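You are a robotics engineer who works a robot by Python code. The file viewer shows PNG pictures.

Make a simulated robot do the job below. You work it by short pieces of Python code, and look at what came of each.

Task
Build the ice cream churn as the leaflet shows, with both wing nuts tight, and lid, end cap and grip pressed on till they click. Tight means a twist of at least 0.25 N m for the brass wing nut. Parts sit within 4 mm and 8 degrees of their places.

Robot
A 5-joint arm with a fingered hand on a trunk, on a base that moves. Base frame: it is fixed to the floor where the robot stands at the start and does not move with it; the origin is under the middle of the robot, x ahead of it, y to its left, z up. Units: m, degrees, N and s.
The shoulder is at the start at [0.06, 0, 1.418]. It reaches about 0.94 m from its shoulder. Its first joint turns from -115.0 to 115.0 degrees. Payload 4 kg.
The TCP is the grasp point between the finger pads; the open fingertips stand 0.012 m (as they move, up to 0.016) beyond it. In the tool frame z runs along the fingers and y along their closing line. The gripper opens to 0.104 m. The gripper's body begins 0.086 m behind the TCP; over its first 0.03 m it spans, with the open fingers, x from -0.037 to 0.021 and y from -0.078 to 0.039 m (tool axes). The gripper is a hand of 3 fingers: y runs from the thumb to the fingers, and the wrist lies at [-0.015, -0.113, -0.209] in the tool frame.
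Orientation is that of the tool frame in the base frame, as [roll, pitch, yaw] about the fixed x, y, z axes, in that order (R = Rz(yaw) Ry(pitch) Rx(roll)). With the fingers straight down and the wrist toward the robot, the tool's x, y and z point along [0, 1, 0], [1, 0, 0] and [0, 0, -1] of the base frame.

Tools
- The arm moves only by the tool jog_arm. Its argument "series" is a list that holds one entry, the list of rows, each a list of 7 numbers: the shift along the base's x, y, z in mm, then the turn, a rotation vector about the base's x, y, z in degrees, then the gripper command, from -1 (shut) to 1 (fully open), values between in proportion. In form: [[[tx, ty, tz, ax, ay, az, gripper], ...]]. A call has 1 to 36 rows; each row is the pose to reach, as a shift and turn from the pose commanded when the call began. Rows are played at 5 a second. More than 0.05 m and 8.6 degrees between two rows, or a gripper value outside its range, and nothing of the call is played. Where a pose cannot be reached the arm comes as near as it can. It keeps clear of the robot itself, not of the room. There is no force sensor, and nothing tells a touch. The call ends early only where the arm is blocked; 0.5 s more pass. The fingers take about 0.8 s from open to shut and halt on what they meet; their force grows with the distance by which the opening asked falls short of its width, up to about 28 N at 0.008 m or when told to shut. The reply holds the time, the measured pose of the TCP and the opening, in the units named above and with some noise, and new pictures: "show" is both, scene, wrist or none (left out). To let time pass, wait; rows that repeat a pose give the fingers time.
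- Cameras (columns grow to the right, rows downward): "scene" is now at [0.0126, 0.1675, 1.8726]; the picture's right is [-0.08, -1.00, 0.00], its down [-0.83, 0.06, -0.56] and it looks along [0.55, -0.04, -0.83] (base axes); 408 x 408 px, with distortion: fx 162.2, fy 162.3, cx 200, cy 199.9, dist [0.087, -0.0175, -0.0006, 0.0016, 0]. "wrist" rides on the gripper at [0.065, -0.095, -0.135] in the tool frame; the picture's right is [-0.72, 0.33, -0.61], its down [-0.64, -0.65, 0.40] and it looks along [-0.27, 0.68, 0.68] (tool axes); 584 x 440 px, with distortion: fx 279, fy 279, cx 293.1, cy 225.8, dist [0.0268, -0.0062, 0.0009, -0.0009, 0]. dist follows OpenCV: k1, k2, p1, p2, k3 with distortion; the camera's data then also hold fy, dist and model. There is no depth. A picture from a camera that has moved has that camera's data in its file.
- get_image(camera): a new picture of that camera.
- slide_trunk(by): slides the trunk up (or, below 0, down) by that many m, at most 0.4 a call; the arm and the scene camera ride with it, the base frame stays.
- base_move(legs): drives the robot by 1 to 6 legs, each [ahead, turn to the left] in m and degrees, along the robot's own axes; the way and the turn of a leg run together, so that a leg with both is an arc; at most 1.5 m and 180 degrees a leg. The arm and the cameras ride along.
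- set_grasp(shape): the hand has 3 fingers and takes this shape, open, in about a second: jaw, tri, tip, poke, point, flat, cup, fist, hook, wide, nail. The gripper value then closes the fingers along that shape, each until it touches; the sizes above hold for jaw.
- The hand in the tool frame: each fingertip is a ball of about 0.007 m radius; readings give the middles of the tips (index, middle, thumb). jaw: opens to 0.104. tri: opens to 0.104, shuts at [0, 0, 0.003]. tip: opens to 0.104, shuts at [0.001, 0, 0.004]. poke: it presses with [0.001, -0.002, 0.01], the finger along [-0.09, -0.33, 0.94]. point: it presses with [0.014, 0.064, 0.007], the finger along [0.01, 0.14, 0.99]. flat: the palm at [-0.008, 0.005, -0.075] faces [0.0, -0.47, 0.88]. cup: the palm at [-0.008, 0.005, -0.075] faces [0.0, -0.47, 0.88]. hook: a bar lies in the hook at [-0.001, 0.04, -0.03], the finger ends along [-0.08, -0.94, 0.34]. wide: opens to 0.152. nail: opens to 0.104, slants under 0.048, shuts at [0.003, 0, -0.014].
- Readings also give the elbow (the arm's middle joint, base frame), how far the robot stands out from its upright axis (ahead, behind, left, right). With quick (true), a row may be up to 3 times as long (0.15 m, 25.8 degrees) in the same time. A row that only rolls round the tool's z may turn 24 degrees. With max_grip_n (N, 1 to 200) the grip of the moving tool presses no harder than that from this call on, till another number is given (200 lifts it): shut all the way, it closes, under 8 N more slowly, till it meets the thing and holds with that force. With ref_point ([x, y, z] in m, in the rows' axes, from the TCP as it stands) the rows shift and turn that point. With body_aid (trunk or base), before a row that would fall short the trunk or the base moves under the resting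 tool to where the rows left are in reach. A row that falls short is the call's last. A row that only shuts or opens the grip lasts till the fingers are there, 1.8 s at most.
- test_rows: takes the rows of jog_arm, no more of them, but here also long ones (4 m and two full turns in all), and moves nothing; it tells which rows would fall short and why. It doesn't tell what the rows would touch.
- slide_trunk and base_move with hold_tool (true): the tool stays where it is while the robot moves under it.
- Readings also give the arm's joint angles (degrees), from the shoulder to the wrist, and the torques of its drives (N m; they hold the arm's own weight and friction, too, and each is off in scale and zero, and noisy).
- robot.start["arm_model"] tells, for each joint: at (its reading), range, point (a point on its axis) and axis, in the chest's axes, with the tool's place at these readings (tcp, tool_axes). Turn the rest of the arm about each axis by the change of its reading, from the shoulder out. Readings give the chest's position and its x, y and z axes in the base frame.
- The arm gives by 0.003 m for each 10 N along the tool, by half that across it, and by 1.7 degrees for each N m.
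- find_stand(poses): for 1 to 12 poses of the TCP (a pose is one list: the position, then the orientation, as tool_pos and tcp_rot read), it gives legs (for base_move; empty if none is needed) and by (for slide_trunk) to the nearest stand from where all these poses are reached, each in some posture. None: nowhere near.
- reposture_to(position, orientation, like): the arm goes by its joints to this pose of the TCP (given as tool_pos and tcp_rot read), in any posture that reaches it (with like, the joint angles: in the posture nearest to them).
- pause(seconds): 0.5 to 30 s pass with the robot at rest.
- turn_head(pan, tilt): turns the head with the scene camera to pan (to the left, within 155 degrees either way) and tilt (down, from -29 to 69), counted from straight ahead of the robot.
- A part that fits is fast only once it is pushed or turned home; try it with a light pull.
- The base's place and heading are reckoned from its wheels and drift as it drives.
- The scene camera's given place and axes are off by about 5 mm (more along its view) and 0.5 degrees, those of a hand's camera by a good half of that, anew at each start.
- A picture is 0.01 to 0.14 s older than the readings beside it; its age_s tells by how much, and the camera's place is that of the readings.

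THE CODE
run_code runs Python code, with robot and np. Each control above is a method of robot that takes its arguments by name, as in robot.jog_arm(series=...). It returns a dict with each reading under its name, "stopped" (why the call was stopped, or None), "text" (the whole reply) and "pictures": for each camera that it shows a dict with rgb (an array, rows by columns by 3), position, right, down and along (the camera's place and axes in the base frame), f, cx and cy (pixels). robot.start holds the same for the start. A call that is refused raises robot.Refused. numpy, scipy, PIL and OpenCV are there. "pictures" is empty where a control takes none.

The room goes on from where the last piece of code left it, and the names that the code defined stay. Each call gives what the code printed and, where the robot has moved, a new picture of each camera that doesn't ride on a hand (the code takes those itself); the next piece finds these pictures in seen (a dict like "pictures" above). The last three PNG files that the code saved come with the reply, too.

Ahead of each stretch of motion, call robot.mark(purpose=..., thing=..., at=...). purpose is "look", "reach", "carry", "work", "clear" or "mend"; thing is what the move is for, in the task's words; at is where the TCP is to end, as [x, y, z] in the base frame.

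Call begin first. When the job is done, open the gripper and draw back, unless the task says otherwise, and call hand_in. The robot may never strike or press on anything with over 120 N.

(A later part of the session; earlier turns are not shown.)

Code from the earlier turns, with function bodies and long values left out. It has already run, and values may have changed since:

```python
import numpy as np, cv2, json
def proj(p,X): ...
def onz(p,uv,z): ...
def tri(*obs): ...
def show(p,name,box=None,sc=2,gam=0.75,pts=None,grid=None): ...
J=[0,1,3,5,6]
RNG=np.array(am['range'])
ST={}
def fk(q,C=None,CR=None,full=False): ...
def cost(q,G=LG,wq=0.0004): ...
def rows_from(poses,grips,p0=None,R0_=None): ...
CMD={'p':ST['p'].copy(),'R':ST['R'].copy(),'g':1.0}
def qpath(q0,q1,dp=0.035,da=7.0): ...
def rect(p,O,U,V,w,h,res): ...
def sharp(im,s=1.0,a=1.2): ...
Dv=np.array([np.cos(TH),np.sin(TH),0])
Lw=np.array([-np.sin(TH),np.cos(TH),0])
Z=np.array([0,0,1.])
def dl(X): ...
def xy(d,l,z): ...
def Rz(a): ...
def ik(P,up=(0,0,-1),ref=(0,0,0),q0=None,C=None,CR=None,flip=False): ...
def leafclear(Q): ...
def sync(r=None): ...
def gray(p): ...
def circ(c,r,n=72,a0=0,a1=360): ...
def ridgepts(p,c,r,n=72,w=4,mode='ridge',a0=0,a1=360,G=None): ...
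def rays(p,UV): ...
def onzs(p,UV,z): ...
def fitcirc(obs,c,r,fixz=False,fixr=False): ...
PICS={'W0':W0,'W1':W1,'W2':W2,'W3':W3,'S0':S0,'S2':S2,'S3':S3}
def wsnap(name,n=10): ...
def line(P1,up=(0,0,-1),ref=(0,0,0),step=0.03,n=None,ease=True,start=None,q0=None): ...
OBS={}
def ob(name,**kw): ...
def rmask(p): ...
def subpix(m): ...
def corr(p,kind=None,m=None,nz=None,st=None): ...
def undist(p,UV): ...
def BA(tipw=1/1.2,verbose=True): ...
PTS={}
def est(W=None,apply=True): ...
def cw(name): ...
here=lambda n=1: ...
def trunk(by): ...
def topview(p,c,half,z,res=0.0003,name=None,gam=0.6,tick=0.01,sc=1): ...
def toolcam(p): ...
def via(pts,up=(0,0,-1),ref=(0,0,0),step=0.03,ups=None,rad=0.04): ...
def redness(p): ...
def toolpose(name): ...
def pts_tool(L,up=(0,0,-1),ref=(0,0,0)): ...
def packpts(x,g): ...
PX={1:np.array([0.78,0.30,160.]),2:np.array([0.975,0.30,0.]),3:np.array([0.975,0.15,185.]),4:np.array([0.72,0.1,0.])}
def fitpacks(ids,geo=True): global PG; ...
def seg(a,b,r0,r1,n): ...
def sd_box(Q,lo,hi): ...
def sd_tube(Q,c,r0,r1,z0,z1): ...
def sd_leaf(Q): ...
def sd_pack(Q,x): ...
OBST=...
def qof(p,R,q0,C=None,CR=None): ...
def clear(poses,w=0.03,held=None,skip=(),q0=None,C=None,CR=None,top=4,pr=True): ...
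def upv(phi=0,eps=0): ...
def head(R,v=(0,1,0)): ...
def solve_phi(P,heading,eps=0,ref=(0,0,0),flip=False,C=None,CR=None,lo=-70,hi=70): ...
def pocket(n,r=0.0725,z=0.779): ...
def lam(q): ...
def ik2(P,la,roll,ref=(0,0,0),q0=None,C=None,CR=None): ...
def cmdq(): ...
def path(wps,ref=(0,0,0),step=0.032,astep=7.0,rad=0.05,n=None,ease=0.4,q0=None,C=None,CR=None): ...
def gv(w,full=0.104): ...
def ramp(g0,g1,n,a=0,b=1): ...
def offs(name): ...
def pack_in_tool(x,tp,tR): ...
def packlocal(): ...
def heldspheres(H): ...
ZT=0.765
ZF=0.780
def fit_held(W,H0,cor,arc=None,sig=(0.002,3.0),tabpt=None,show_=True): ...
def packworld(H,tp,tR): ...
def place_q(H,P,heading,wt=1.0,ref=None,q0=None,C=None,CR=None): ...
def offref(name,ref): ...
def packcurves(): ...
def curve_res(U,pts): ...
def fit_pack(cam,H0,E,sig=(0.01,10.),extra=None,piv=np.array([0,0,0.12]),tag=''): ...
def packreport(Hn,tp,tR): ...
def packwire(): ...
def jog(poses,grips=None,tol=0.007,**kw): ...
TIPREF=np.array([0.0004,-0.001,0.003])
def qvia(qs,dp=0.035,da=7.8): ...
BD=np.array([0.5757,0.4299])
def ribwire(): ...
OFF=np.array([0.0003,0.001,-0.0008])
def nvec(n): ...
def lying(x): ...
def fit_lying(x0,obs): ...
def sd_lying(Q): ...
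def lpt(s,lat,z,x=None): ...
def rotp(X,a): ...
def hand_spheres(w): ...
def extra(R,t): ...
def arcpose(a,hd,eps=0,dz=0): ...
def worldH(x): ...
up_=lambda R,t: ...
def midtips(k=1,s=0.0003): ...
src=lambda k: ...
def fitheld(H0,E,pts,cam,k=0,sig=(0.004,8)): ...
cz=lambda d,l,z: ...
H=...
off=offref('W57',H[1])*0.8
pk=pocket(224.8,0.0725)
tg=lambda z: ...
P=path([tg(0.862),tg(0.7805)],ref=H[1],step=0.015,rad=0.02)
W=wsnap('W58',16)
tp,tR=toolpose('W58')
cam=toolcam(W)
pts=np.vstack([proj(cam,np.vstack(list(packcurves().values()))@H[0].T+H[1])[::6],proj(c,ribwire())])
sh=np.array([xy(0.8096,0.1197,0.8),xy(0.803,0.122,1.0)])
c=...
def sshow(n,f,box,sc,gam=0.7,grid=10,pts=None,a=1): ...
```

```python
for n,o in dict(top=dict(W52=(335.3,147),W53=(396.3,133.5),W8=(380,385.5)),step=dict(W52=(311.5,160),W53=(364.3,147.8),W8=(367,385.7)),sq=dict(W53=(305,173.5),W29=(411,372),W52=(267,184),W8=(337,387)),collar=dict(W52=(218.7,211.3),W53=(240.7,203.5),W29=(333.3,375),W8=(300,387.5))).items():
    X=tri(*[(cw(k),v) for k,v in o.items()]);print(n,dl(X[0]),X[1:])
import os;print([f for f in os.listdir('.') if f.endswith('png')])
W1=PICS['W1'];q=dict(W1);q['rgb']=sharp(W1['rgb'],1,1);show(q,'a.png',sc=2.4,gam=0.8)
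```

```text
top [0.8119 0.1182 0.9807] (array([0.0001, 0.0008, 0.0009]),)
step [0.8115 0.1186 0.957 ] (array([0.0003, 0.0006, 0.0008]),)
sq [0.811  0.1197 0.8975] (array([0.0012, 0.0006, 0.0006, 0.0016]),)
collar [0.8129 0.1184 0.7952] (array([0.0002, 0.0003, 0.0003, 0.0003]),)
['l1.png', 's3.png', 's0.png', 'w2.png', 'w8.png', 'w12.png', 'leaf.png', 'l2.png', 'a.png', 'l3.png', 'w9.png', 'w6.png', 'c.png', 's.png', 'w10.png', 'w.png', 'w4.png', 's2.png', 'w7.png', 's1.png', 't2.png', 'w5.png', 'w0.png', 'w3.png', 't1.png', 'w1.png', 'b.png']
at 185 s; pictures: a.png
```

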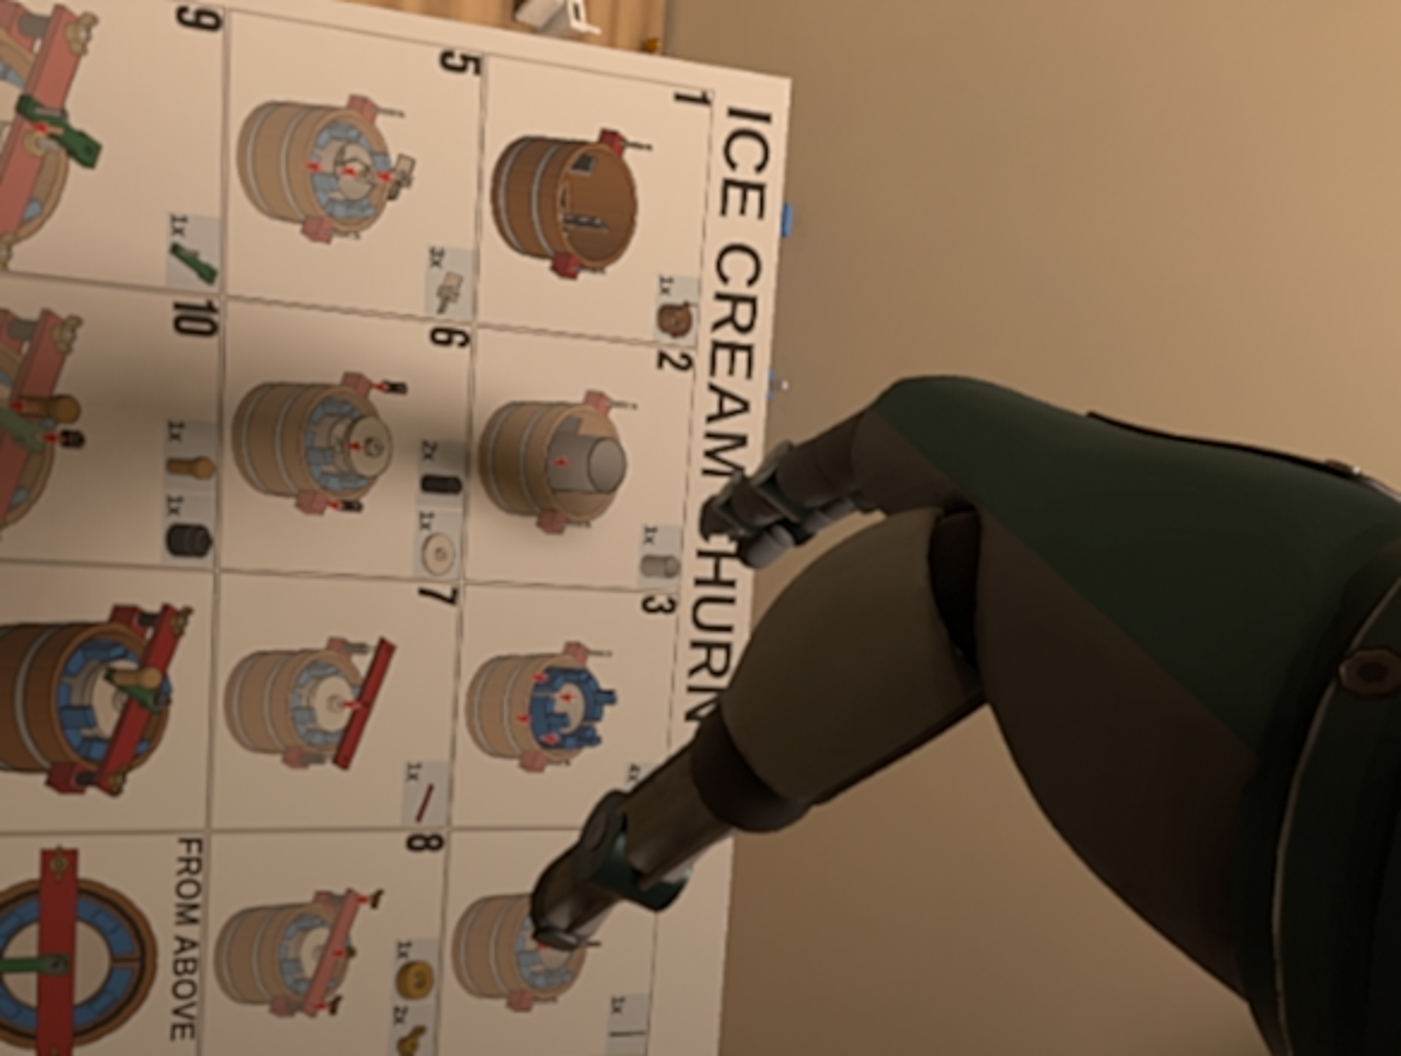

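```python
PX[4]=np.array([0.5250,0.3785,222.0,ZF]);OBST['pack4']=lambda Q:sd_pack(Q,PX[4])
OBST['shaft']=lambda Q:sd_tube(Q,[0.8118,0.1184],0,0.006,ZT,0.982)
f0=CMD['p']+CMD['R']@TIPREF
s0=xy(0.8119,0.1183,0.970)
ph=solve_phi(s0,0,ref=TIPREF,lo=-40,hi=40);qs=solve_phi.q;print(ph,qs)
P0=path([f0-[0,0,0.0015]],ref=TIPREF,n=1)+path([f0+0.002*nvec(224.5)],ref=TIPREF,n=1)
q1=qof(*P0[-1],ST['q'])
hov=s0+[0,0,0.024]-OFF
P=path([f0+0.002*nvec(224.5)+[0,0,0.07],(xy(0.62,0.34,1.05),-14,125),(xy(0.76,0.22,1.04),14,30),(hov+[0,0,0.025],lam(qs),qs[4]),hov],ref=TIPREF,rad=0.06,step=0.034,astep=8,q0=q1,ease=0.2)
print(len(P));assert clear(P[1:],0.022,top=5,q0=q1)>0.008
robot.mark(purpose='clear',thing='ice pack',at=list(map(float,f0+[0,0,0.07])))
jog(P0+P0[-1:]+P[:3],[-1]+[gv(0.022)]*5,max_grip_n=200)
robot.mark(purpose='reach',thing='shaft',at=list(map(float,s0)))
jog(P[3:],gv(0.022))
W=wsnap('W59',24);p=cw('W59')
shp=np.array([xy(0.8119,0.1183,z) for z in(0.7952,0.8975,0.957,0.9807)])
show(W,'a.png',sc=2,gam=0.6,grid=40)
sshow('W59','b.png',(150,230,330,380),6,pts=proj(p,shp))
```

```text
-8.734770287803702 [ 10.3048  70.7079  96.9513 -25.5395 -14.2995]
27
clear: [('shaft', 23, 25, [0.0, -0.024, -0.01]), ('studR', 47, 3, [0.001, 0.025, -0.01]), ('pack4', 54, 0, [0.0, -0.024, -0.01]), ('leaflet', 54, 9, [0.003, 0.038, -0.035]), ('can', 68, 0, [0.0, -0.024, -0.01])]
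t 186.6 dl [0.5389 0.3691 1.0098] err [ 0.9  1.2 -1.4] [-0.4  0.  -0.1] w 0.0238 q [-29.6  61.6 109.3  42.7 159.7] tq [  0.16 -15.02  -2.     0.33  -0.03] zc 1.4432
t 191.9 dl [0.8127 0.1187 0.9963] err [ 0.2  1.3 -1.5] [ 0.1  0.1 -0. ] w 0.0238 q [ 10.3  66.9 100.  -24.7 -14.1] tq [  0.68 -18.04  -3.29  -0.62  -0.07] zc 1.4431
W59 vs cmd: read [ 0.2  1.3 -1.5] [ 0.06  0.09 -0.01] cam [ 0.6  1.1 -1.4] [ 0.13 -0.06  0.01] fk [ 1.2  1.1 -2.1] [ 0.16  0.02 -0.05]
at 192 s; pictures: scene, a.png, b.png
```

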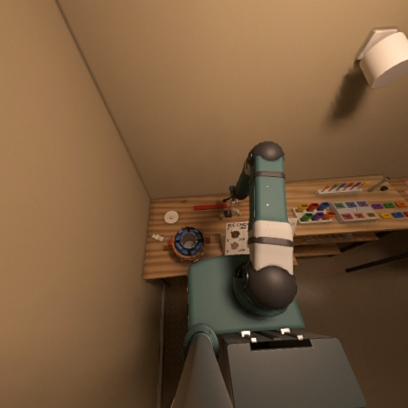

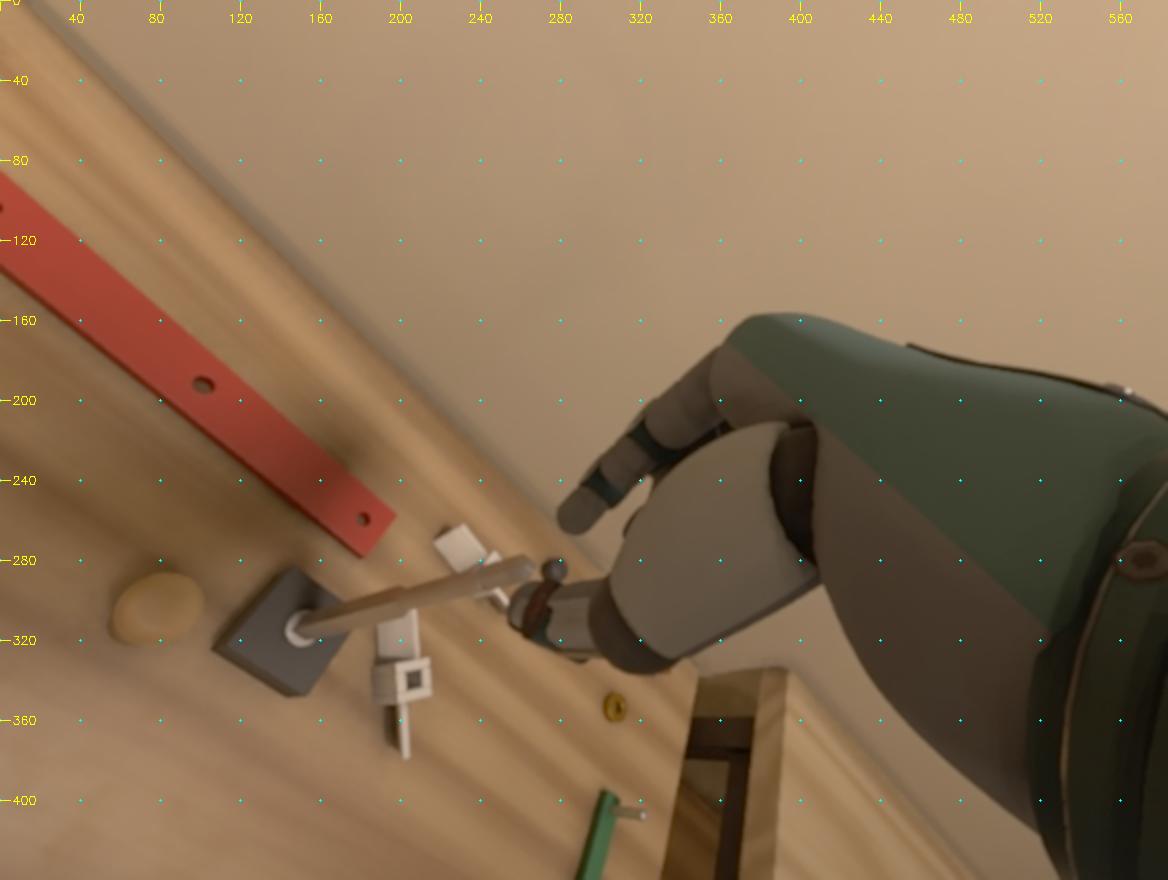

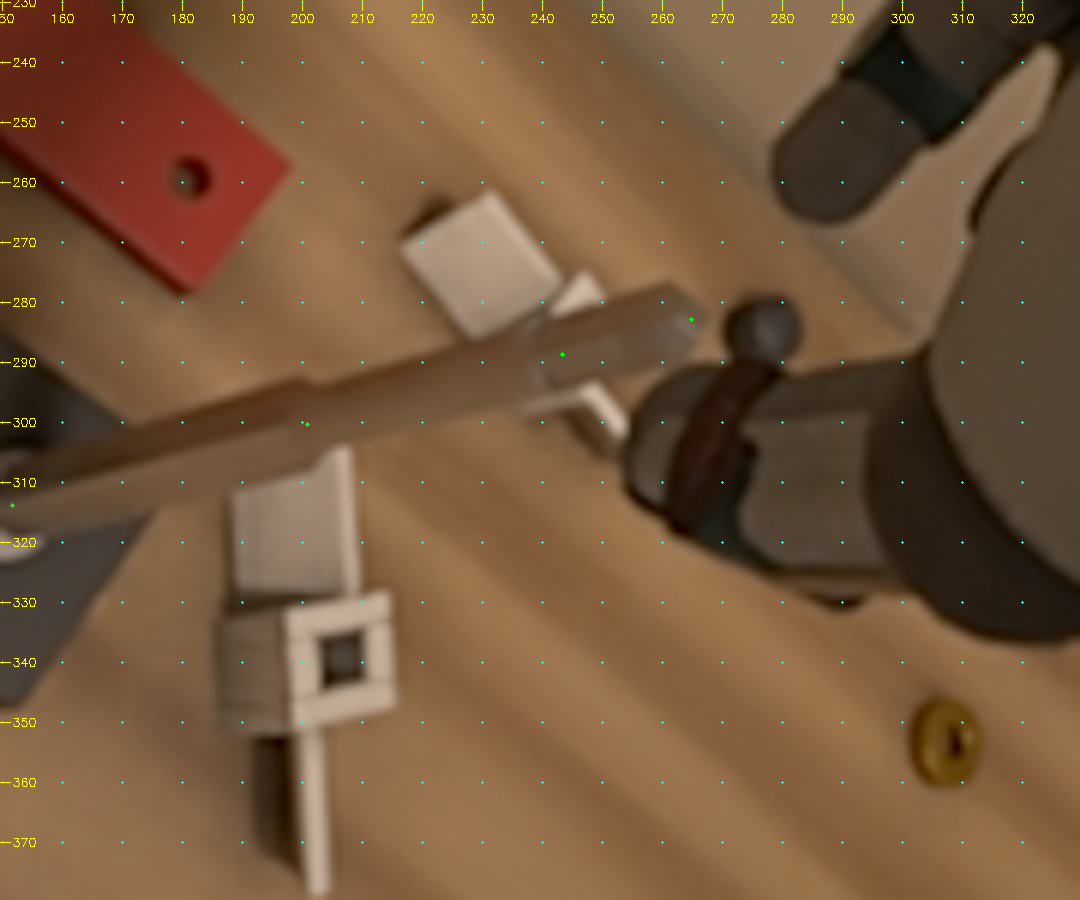

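```python
for k in('shafttop','shaftfoot'): OBS.pop(k,None);PTS.pop(k,None)
ob('shtop',W52=(335.3,147),W53=(396.3,133.5),W8=(380,385.5),W59=(263.7,282.6));ob('shcol',W52=(218.7,211.3),W53=(240.7,203.5),W29=(333.3,375),W8=(300,387.5),W59=(151,314))
ob('padB',W59=(206.7,339.3));ob('brR',W59=(181.3,259.2));ob('brM',W59=(101.7,192));ob('crankpin',W59=(321,407.3));BA(verbose=False)
print(dl(PTS['shtop']),dl(PTS['shcol']))
tp,tR=toolpose('W59');T=np.array(ST['fingertips']);print('tips',dl(T[[0,2]]@tR.T+tp))
s0=PTS['shtop'].copy();s0[2]=0.969
O=offref('W59',TIPREF);print(O,(s0-O-CMD['p']-CMD['R']@TIPREF)*1e3)
qB=solve_phi(xy(BD[0],BD[1],0.98),-0.5,ref=TIPREF,lo=-10,hi=50),solve_phi.q;print(qB,lam(qB[1]))
```

```text
[0.8119 0.1183 0.9803] [0.8117 0.1189 0.7964]
tips [[0.8316 0.1183 0.9931]
 [0.7942 0.1177 0.994 ]]
[ 0.0006  0.0008 -0.0012] [ -0.2604   0.1846 -24.6317]
(24.50293003064495, array([-29.3957,  73.2527, 131.122 , -67.7717,  37.1336])) 43.39691632268733
at 192 s; pictures: none, as the robot has not moved
```

```python
print(RNG[J])
qB=qB[1]
for d,l,z in((0.70,0.42,1.15),(0.65,0.43,1.145),(0.62,0.43,1.135),(0.60,0.43,1.125),(0.575,0.428,1.12),(0.575,0.428,1.10),(0.575,0.428,1.05)):
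    q,e=ik2(xy(d,l,z),lam(qB),qB[4],TIPREF,q0=qB);print(d,l,z,q.round(1),round(e,4))
```

```text
[[-112.  112.]
 [ -18.  155.]
 [   2.  147.]
 [-115.  115.]
 [-172.  172.]]
0.7 0.42 1.15 [-21.3  39.1 133.2 -35.6  37.1] 0.0
0.65 0.43 1.145 [-24.8  38.6 139.9 -41.9  37.1] 0.0
0.62 0.43 1.135 [-26.5  40.2 143.6 -47.3  37.1] 0.0
0.6 0.43 1.125 [-27.7  42.5 145.6 -51.5  37.1] 0.0
0.575 0.428 1.12 [-29.3  45.  147.  -55.4  37.1] 0.0088
0.575 0.428 1.1 [-29.2  48.8 146.6 -58.8  37.1] 0.0
0.575 0.428 1.05 [-29.2  59.8 140.9 -64.1  37.1] 0.0
at 192 s; pictures: none, as the robot has not moved
```

```python
P=path([s0-O],ref=TIPREF,n=3)
jog(P+P[-1:],[gv(0.022)]*3+[-1],max_grip_n=7);f=np.array(ST['fingertips']);print(f)
assert abs(f[0,0]-f[2,0])<0.004 and f[0,1]-f[2,1]>0.0155
hz=head(fk(ik2(s0,lam(qB),qB[4],TIPREF)[0])[1]);print(hz)
P=[]
for s in np.linspace(0,1,10)[1:]:
    s=0.6*s+0.4*(3*s*s-2*s**3);solve_phi(s0-O,hz*s,ref=TIPREF,lo=-20,hi=45);P.append(fk(solve_phi.q))
robot.mark(purpose='work',thing='shaft',at=list(map(float,s0)))
jog(P,-1);print(ST['fingertips'])
W=wsnap('W60',20);p=cw('W60')
shp=np.array([xy(0.8119,0.1183,z) for z in(0.7952,0.8975,0.957,0.9807)])
show(W,'a.png',sc=2,gam=0.6,grid=40)
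sshow('W60','b.png',(190,240,340,380),7,pts=proj(p,shp))
```

```text
t 194.6 dl [0.8126 0.1184 0.9732] err [0.3 1.  0. ] [ 0.  -0.  -0.1] w 0.0062 q [ 10.3  70.8  97.3 -25.9 -14.1] tq [  0.35 -18.04  -3.8   -0.68  -0.05] zc 1.4431
[[ 0.0003  0.0078  0.0025]
 [-0.0092 -0.0027 -0.0517]
 [-0.0007 -0.0095  0.0022]]
-43.26792252522531
t 196.9 dl [0.809  0.1161 0.9713] err [-2.   1.1 -1.4] [ 0.3 -0.2 -0.1] w 0.0062 q [ 13.3  73.3 101.1 -37.6  37.4] tq [ -0.03 -18.16  -3.24  -0.75  -0.03] zc 1.4431
[[0.0003, 0.0078, 0.0025], [-0.0093, -0.0035, -0.0572], [-0.0007, -0.0095, 0.0022]]
W60 vs cmd: read [-2.   1.1 -1.4] [ 0.32 -0.17 -0.15] cam [0.4 1.  0.1] [ 0.22 -0.07 -0.15] fk [ 0.7  1.7 -1.7] [ 0.31 -0.01 -0.12]
at 197 s; pictures: scene, a.png, b.png
```

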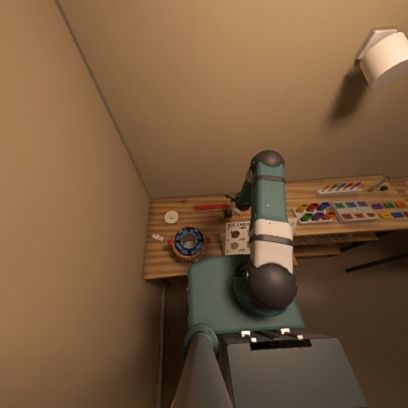

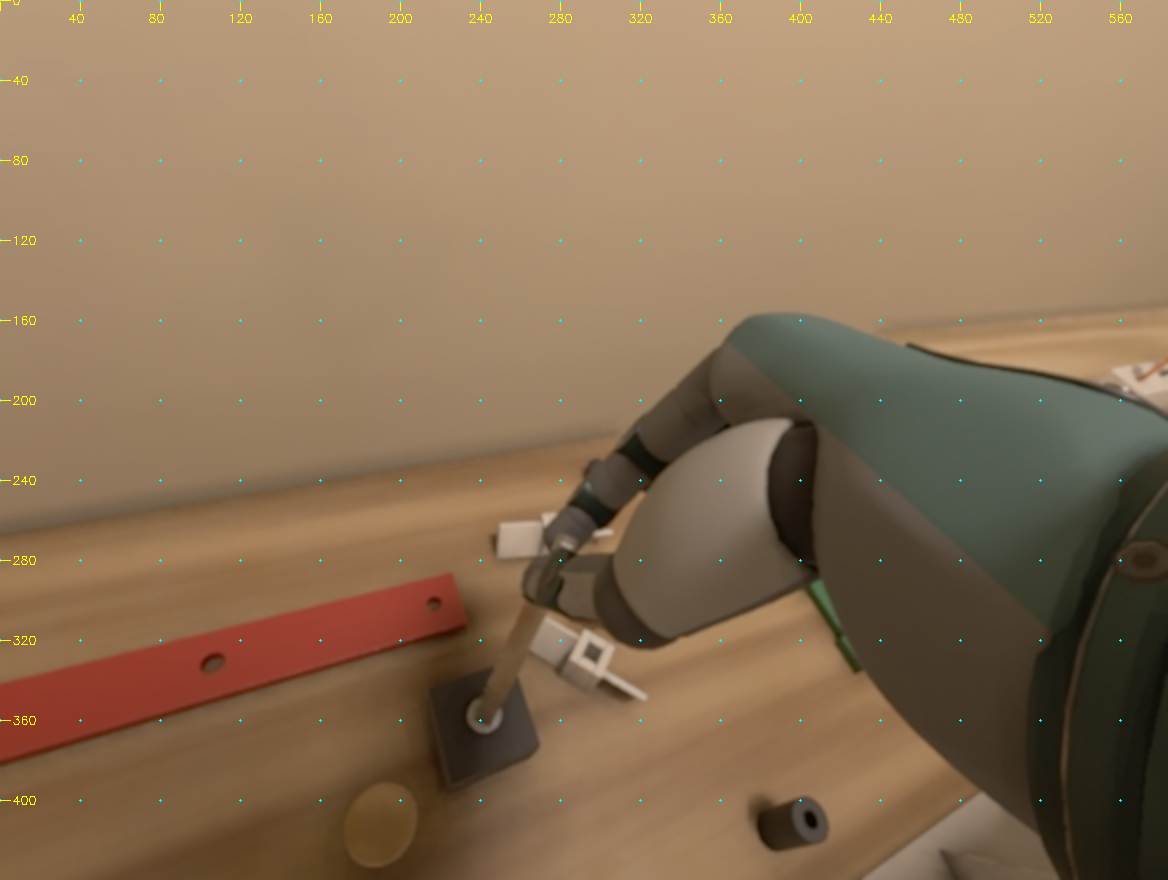

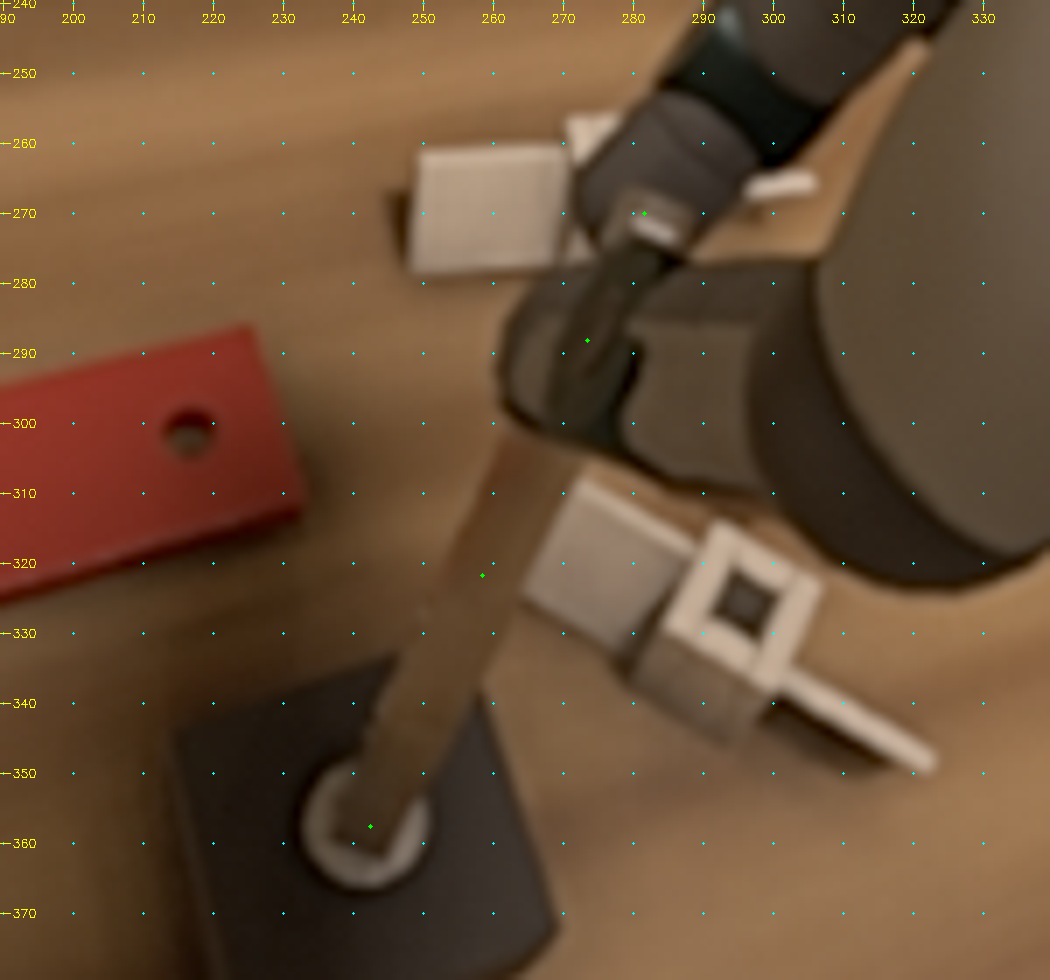

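```python
ob('padB',W60=(296,326));ob('brR',W60=(216.5,301.3));ob('brM',W60=(106.5,331));ob('spacer2',W60=(405.3,409.7));ob('shcol',W60=(241.7,357.3));BA(verbose=False)
tp,tR=toolpose('W60');SC=tR.T@(PTS['shcol']-tp);SU=tR.T@Z;print(SC,SU)
shS=np.array([[*(SC+SU*z),0.008 if z==0 else 0.006] for z in(-0.026,0,0.04,0.08,0.12)])
OBST.pop('shaft')
f0=CMD['p']+CMD['R']@TIPREF;BO=PTS['boss2'];bd=dl(BO);print(bd)
P=path([f0+[0,0,0.045]],ref=TIPREF,n=4)
P+=path([f0+[0,0,0.13],xy(0.72,0.40,1.15),xy(0.622,0.428,1.142),xy(0.594,0.428,1.115),xy(0.580,0.428,1.07),xy(bd[0],bd[1],1.035)],ref=TIPREF,rad=0.05,step=0.028,q0=path.q,ease=0.3)
print(len(P));clear(P[4:],0.01,shS,top=6)
print([dl(p_+R_@(SC-0.026*SU)).round(3).tolist() for p_,R_ in P[-9:]])
print(robot.test_rows(series=[rows_from(P,-1)])['text'][:200])
```

```text
[-0.0713 -0.0008  0.161 ] [ 0.4158 -0.0029 -0.9095]
[0.5749 0.4279 0.8018]
25
clear: [('can', 10, 15, [-0.082, -0.001, 0.185]), ('pack2', 30, 15, [-0.082, -0.001, 0.185]), ('bucket', 32, 14, [-0.082, -0.001, 0.185]), ('pack3', 36, 15, [-0.082, -0.001, 0.185]), ('block', 38, 0, [-0.082, -0.001, 0.185]), ('pack4', 56, 20, [-0.071, -0.001, 0.161])]
[[0.709, 0.394, 0.948], [0.683, 0.41, 0.947], [0.654, 0.419, 0.945], [0.626, 0.426, 0.941], [0.604, 0.428, 0.924], [0.59, 0.428, 0.902], [0.583, 0.428, 0.878], [0.578, 0.428, 0.856], [0.575, 0.428, 0.835]]
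every row is in reach
fingertips at the last pose, as now bent (base frame): [[0.672, 0.269, 1.034], [0.653, 0.239, 1.086], [0.656, 0.272, 1.035]]
at 197 s; pictures: scene
```

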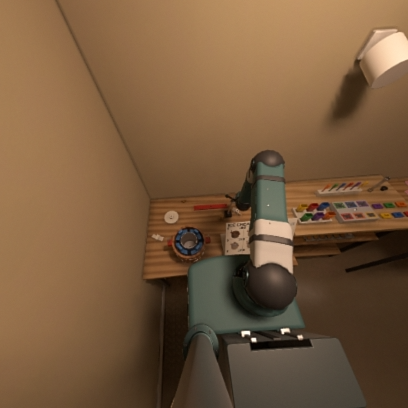

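```python
robot.mark(purpose='carry',thing='shaft',at=list(map(float,xy(bd[0],bd[1],0.985))))
jog(P[:4],-1,max_grip_n=9);print(ST['fingertips'])
PS=P[4:]
W=wsnap('W61',20);cam=toolcam(W)
sshow('W61','b.png',(190,250,320,400),7,pts=proj(cam,np.array([SC+SU*z for z in(-0.026,0,0.1)])))
```

```text
t 198.1 dl [0.8114 0.1174 1.0187] err [0.7 1.8 1. ] [ 0.2  0.  -0. ] w 0.0034 q [ 13.4  65.9 106.6 -35.8  37.2] tq [  0.54 -17.76  -3.12  -0.74  -0.06] zc 1.4431
[[0.0009, 0.0079, 0.0038], [-0.0095, -0.0019, -0.059], [0.0, -0.009, 0.0035]]
W61 vs cmd: read [0.7 1.8 1. ] [ 0.21  0.   -0.05] cam [0.3 1.1 0.7] [ 0.01 -0.09 -0.05] fk [ 1.1  0.3 -1.1] [ 0.14 -0.04 -0.08]
at 198 s; pictures: scene, b.png
```

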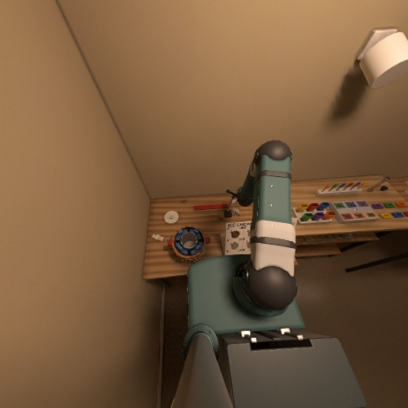

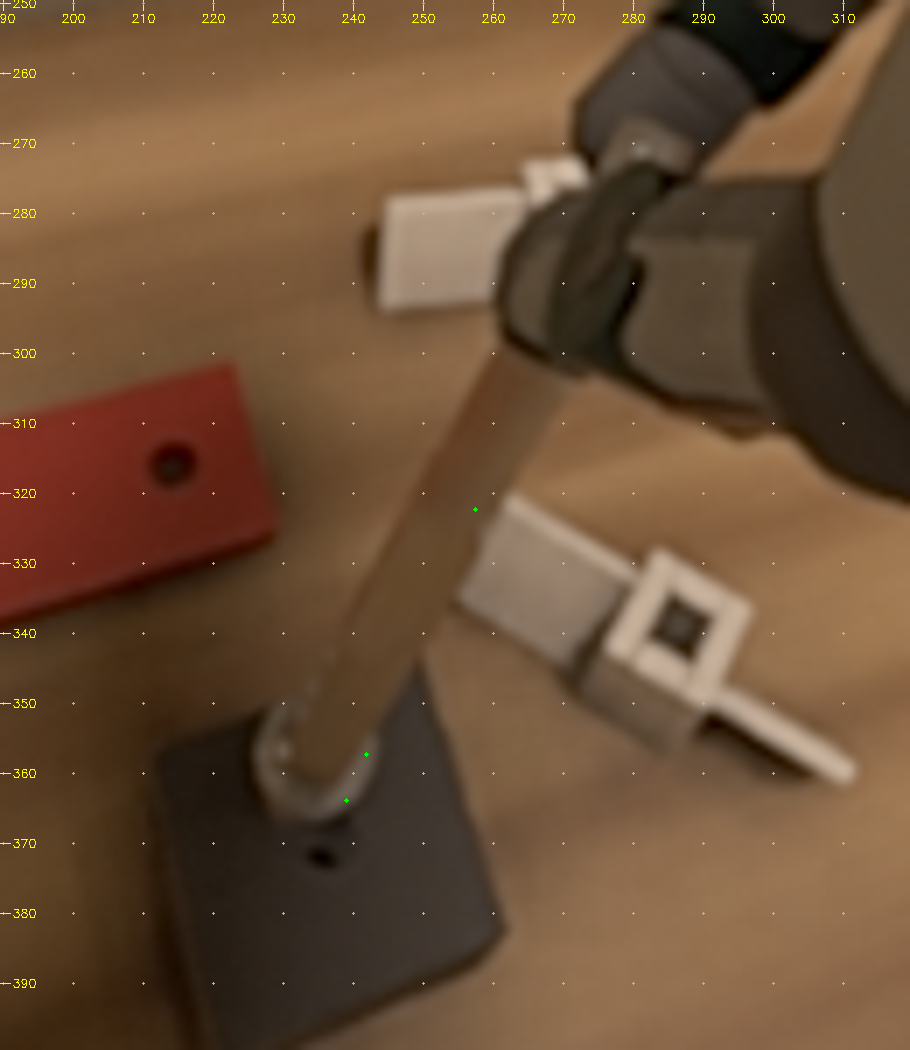

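```python
def ray(c,uv):
    x=cv2.undistortPoints(np.array([[uv]],float),np.array([[c['f'],0,c['cx']],[0,c.get('fy',c['f']),c['cy']],[0,0,1]]),np.array(c['dist']))[0,0]
    v=x[0]*np.array(c['right'])+x[1]*np.array(c['down'])+np.array(c['along']);return np.array(c['position']),v/np.linalg.norm(v)
T60=PICS['W60']['tips'];LS=np.linalg.norm(SC-(T60[0]+T60[2])/2);print(LS)
def shaftfit(name,uv,L=None):
    Wn=PICS[name];m=(Wn['tips'][0]+Wn['tips'][2])/2;o,v=ray(toolcam(Wn),uv);b=(m-o)@v;t=b+np.sqrt((L or LS)**2-np.sum((m-o)**2)+b*b);c=o+t*v
    u=(m-c)/np.linalg.norm(m-c);tp,tR=toolpose(name);uw=tR@u
    print('collar',dl(tp+tR@c),'tilt d,l',np.degrees([uw@Dv,uw@Lw]).round(1));return c,u
print(shaftfit('W60',(241.7,357.3)))
SC,SU=shaftfit('W61',(234.5,357.3))
shS=np.array([[*(SC+SU*z),0.008 if z==0 else 0.006] for z in(-0.026,0,0.04,0.08,0.12)])
qi,e=ik(xy(bd[0],bd[1],0.85),SU,SC,q0=qB);print(qi,e,lam(qi),head(fk(qi)[1]))
c0=CMD['p']+CMD['R']@SC;print(dl(c0))
P=path([c0+[0,0,0.085],(xy(0.72,0.40,0.977),lam(qi),qi[4]),xy(0.624,0.428,0.970),xy(0.596,0.428,0.943),xy(0.581,0.428,0.90),xy(bd[0],bd[1],0.852)],ref=SC,rad=0.05,step=0.028,ease=0.4)
print(len(P));assert clear(P[1:],0.01,shS,top=6)>0.008
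jog(P,-1);print(ST['fingertips'])
W=wsnap('W62',24);p=cw('W62');cam=toolcam(W)
sshow('W62','b.png',(170,250,320,420),6,gam=0.6,pts=np.vstack([proj(cam,np.array([SC+SU*z for z in(-0.026,0,0.1)])),proj(p,BO[None])]))
```

```text
0.1738806657905545
collar [0.812  0.1191 0.7963] tilt d,l [-0.2 -0.5]
(array([-0.0711, -0.0008,  0.1611]), array([ 0.4078, -0.0002, -0.9131]))
collar [0.8149 0.1258 0.8416] tilt d,l [-0.9 -2.4]
[-29.3981  64.4244 137.6253 -65.228   33.3338] 3.070104415019418e-14 43.178283052457004 2.290373407604025
[0.8146 0.1245 0.8409]
22
clear: [('can', 8, 15, [-0.075, -0.004, 0.189]), ('pack2', 29, 14, [-0.075, -0.004, 0.189]), ('bucket', 32, 13, [-0.075, -0.004, 0.189]), ('pack3', 37, 15, [-0.075, -0.004, 0.189]), ('block', 55, 0, [-0.075, -0.004, 0.189]), ('table', 55, 20, [-0.075, -0.004, 0.189])]
t 202.9 dl [0.5746 0.4266 1.0304] err [-0.8  0.6  1.3] [0.1 0.1 0. ] w 0.0034 q [-29.4  64.  137.8 -65.1  33.4] tq [  0.81 -14.11   1.08  -0.73  -0.06] zc 1.4431
[[0.0009, 0.0079, 0.0038], [-0.0095, -0.0019, -0.059], [0.0, -0.009, 0.0035]]
W62 vs cmd: read [-0.8  0.6  1.3] [0.13 0.07 0.03] cam [ 0.  -0.6  1.6] [ 0.02 -0.13 -0.  ] fk [1.1 0.4 0.2] [ 0.07 -0.1  -0.05]
at 203 s; pictures: scene, b.png
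```

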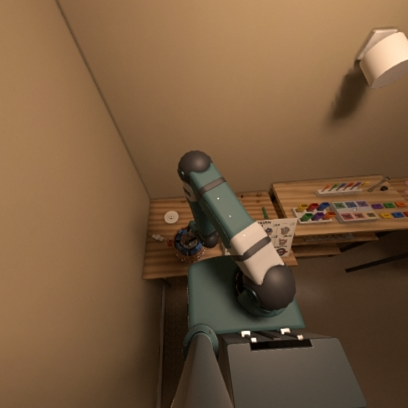

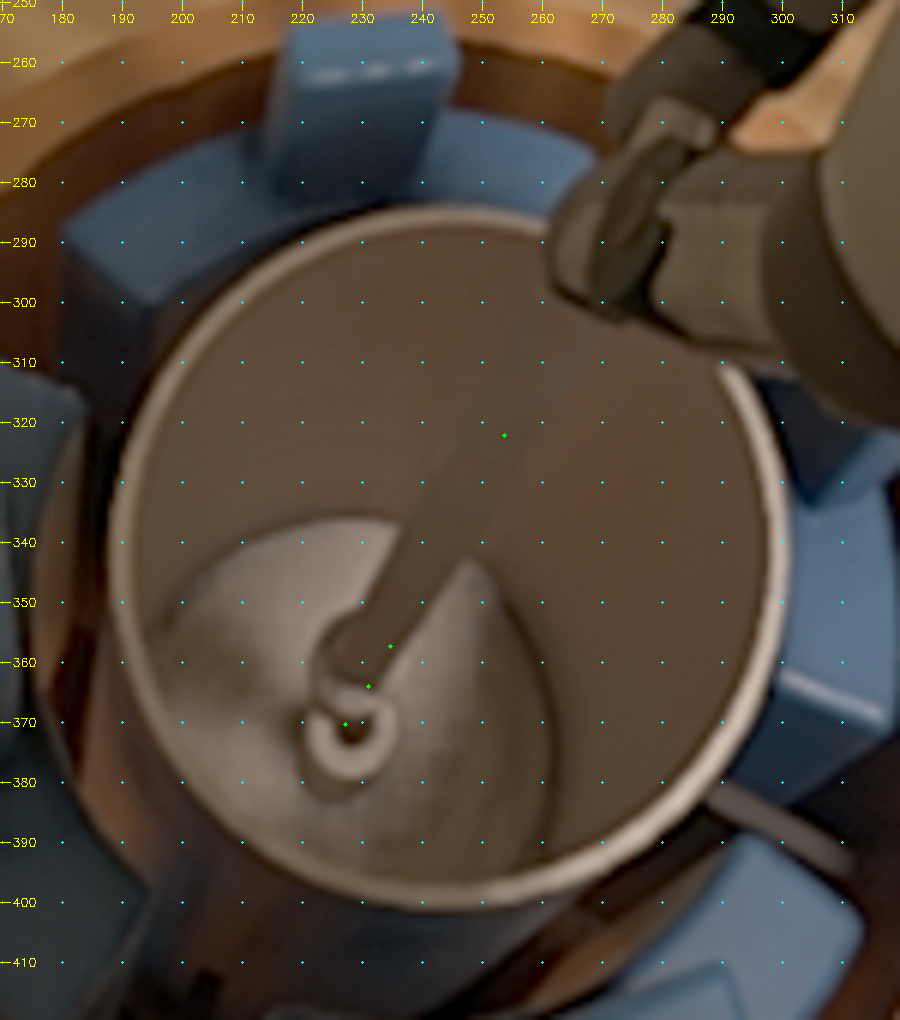

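```python
def cshow(n,f,box,sc,lo=1,hi=99,grid=10,pts=None,a=1,gray=False):
    im=sharp(PICS[n]['rgb'],1,a).astype(float);x0,y0,x1,y1=box
    if gray: im=np.repeat(im.mean(2,keepdims=True),3,2)
    sub=im[max(y0,0):y1,max(x0,0):x1].reshape(-1,3);l=np.percentile(sub,lo,axis=0);h=np.percentile(sub,hi,axis=0)
    show(np.clip((im-l)/(h-l)*255,0,255),f,box,sc=sc,gam=0.85,grid=grid,pts=pts)
cshow('W62','a.png',(210,335,260,390),18,grid=5)
cshow('W61','b.png',(215,330,265,385),14,hi=85,grid=5)
```

```text
at 203 s; pictures: a.png, b.png
```

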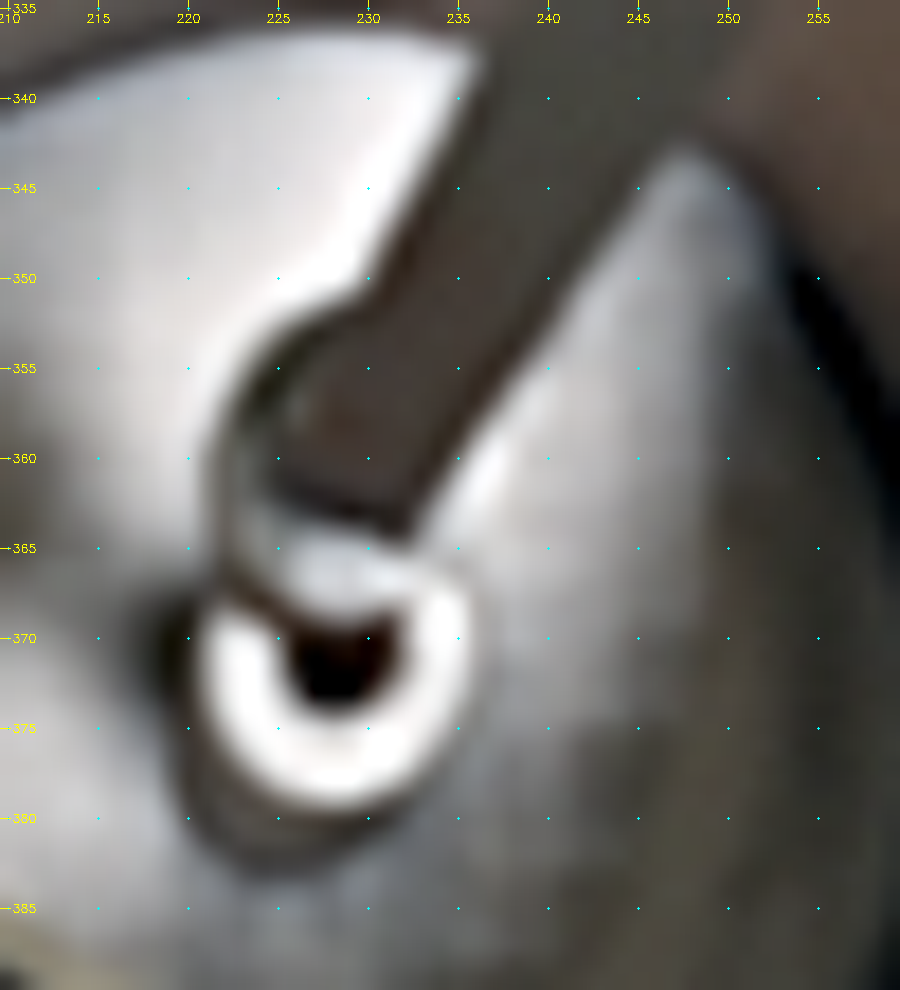

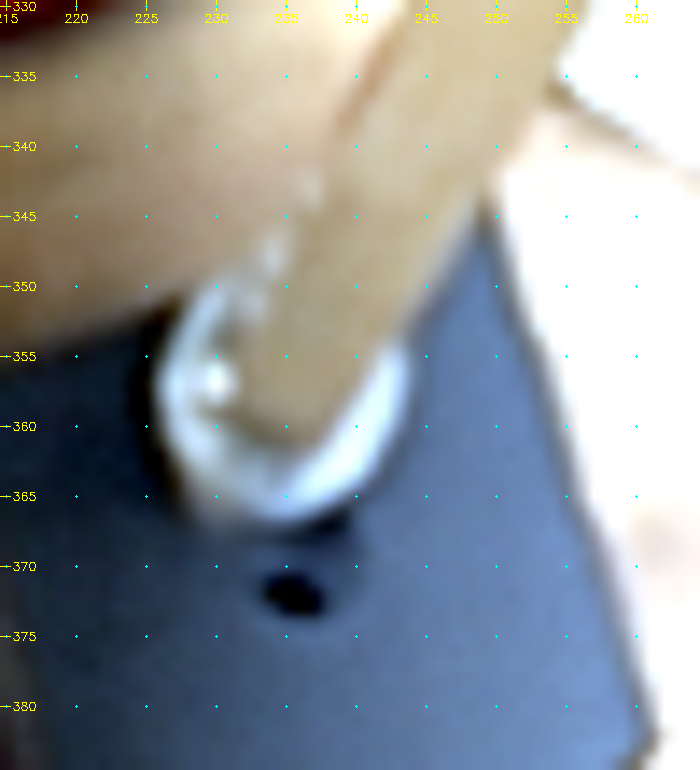

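```python
ob('boss2',W62=(228.3,371.3));BA(verbose=False);BO=PTS['boss2'];print(dl(BO),dl(onz(cw('W62'),(228.3,371.3),BO[2])))
SC,SU=shaftfit('W62',(229.8,359.6))
peg=SC-0.018*SU;tp,tR=toolpose('W62');b62=onz(cw('W62'),(228.3,371.3),BO[2])
print('peg',dl(tp+tR@peg))
off=offref('W62',peg)
qi,e=ik(b62+[0,0,0.012]-off,SU,peg,q0=ST['q']);print(qi,lam(qi),head(fk(qi)[1]))
q0=cmdq()
P=path([(b62+[0,0,0.013]-off,(lam(qi)+lam(q0))/2,(qi[4]+q0[4])/2)],ref=peg,n=5)
jog(P,-1);print(ST['fingertips'])
W=wsnap('W63',24);p=cw('W63');cam=toolcam(W)
cshow('W63','a.png',(205,330,260,385),18,grid=5,pts=np.vstack([proj(cam,np.array([SC+SU*z for z in(-0.018,0)])),proj(p,BO[None])]))
```

```text
[0.5749 0.4278 0.8016] [0.5749 0.4275 0.8016]
collar [0.5716 0.4322 0.8537] tilt d,l [ 1.2 -1.3]
peg [0.5712 0.4326 0.8357]
[-29.4449  68.6297 135.1346 -67.6543  30.9498] 43.89001979475904 4.100719408510814
t 204.1 dl [0.5768 0.4244 1.0101] err [0.3 1.3 2. ] [ 0.   0.1 -0. ] w 0.0034 q [-29.   68.1 134.9 -66.4  32.3] tq [  0.64 -12.23   1.36  -0.21  -0.16] zc 1.445
[[0.0009, 0.0079, 0.0038], [-0.0095, -0.0019, -0.059], [0.001, -0.0091, 0.0032]]
W63 vs cmd: read [0.3 1.3 2. ] [ 0.03  0.11 -0.03] cam [1.2 0.2 1.7] [-0.11  0.01 -0.01] fk [1.1 0.5 2.1] [ 0.08  0.13 -0.05]
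at 204 s; pictures: scene, a.png
```

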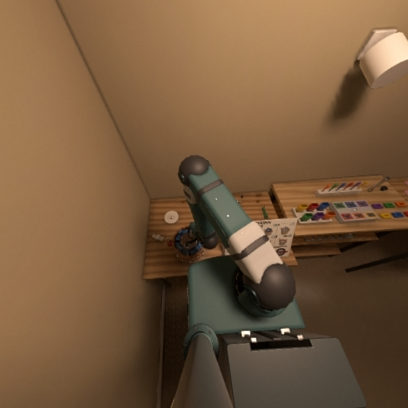

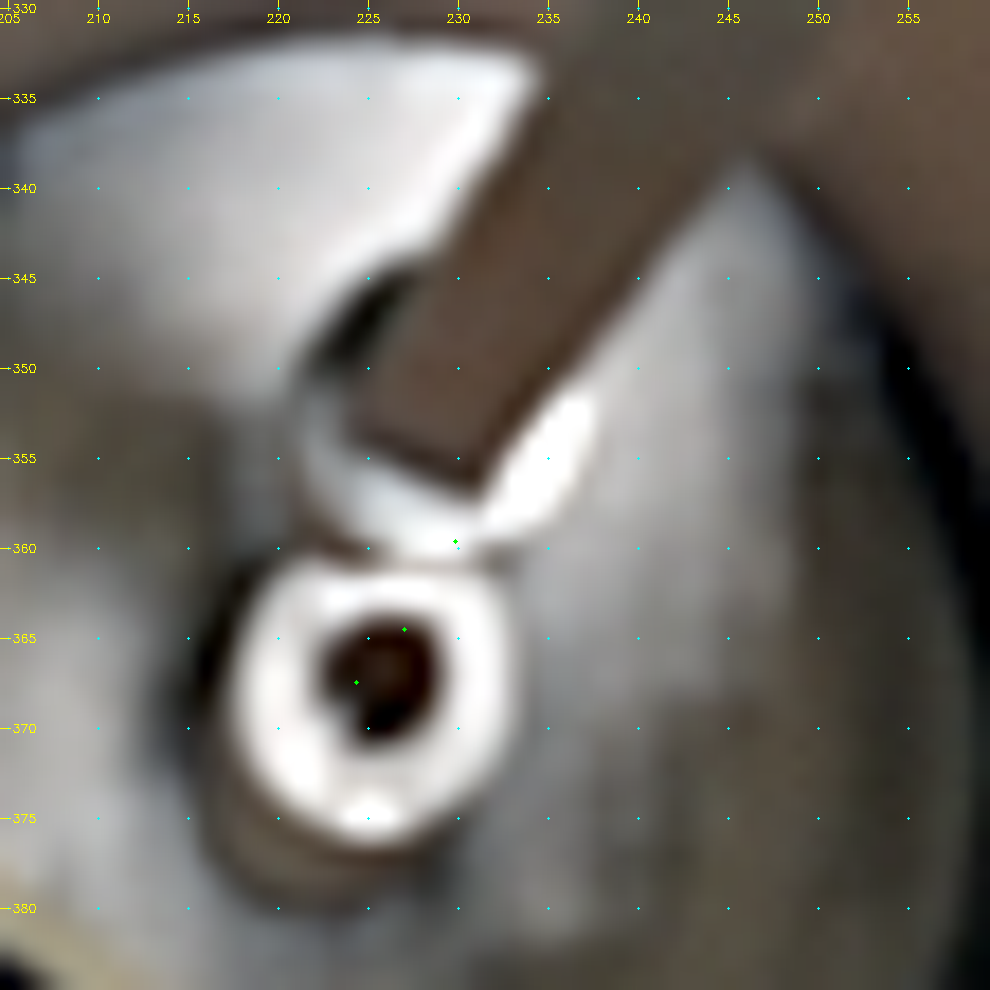

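```python
r=robot.get_image(camera='wrist');print(r.keys());print(r['text'][:900])
SC2,SU2=shaftfit('W63',(229.2,351.8));tp,tR=toolpose('W63')
for L_ in(0.018,0.025,0.031): print(L_,dl(tp+tR@(SC2-L_*SU2)),proj(toolcam(W),(SC2-L_*SU2)[None]))
print(dl(onz(cw('W63'),(225.3,367.6),BO[2])))
sshow('W63','a.png',(200,250,320,390),8,gam=0.7)
```

```text
dict_keys(['stopped', 'text', 'taken', 'pictures'])
taken
collar [0.5817 0.4312 0.8331] tilt d,l [-1.4 -1.8]
0.018 [0.5822 0.4318 0.8151] [226.3979 356.1471]
0.025 [0.5823 0.432  0.8081] [225.3685 357.7441]
0.031 [0.5825 0.4322 0.8021] [224.5111 359.0742]
[0.5753 0.4267 0.8016]
at 204 s; pictures: a.png
```

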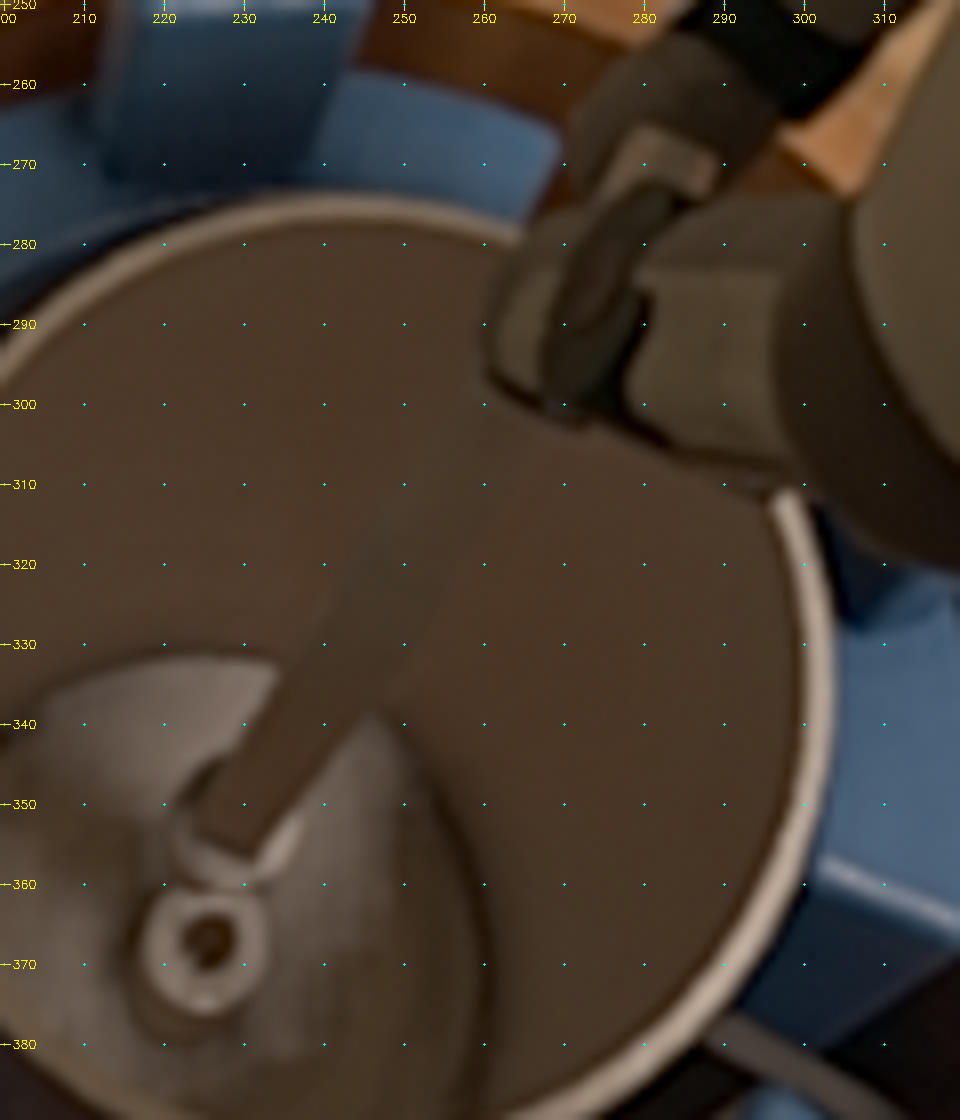

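```python
b63=onz(cw('W63'),(225.3,367.6),BO[2]);bt=(b63+BO)/2
SC,SU=SC2,SU2;peg=SC-0.028*SU;off=offref('W63',peg)
cur=CMD['p']+CMD['R']@peg;tgt=bt-off;tgt[2]=cur[2]+0.004;print((tgt-cur)*1e3)
P=path([cur+[0,0,0.004],tgt],ref=peg,n=5,rad=0.002)
jog(P,-1);print(ST['fingertips'])
W=wsnap('W64',24);p=cw('W64');cam=toolcam(W)
cshow('W64','a.png',(205,330,260,385),18,grid=5,pts=np.vstack([proj(cam,np.array([SC+SU*z for z in(-0.028,0)])),proj(p,BO[None])]))
```

```text
[-8.3114 -2.874   4.    ]
t 205.5 dl [0.5675 0.4193 1.011 ] err [-1.7  1.7 -1.1] [-0.   0.4  0.2] w 0.0034 q [-29.   68.2 136.4 -67.8  32.2] tq [  0.67 -13.56   1.    -0.84  -0.05] zc 1.4443
[[0.0009, 0.0079, 0.0038], [-0.0095, -0.0019, -0.059], [0.001, -0.0091, 0.0032]]
W64 vs cmd: read [-1.7  1.7 -1.1] [-0.03  0.39  0.21] cam [-0.7  0.9 -0.9] [-0.09  0.2   0.17] fk [-0.9  2.3 -0.9] [-0.06  0.33  0.15]
at 206 s; pictures: scene, a.png
```

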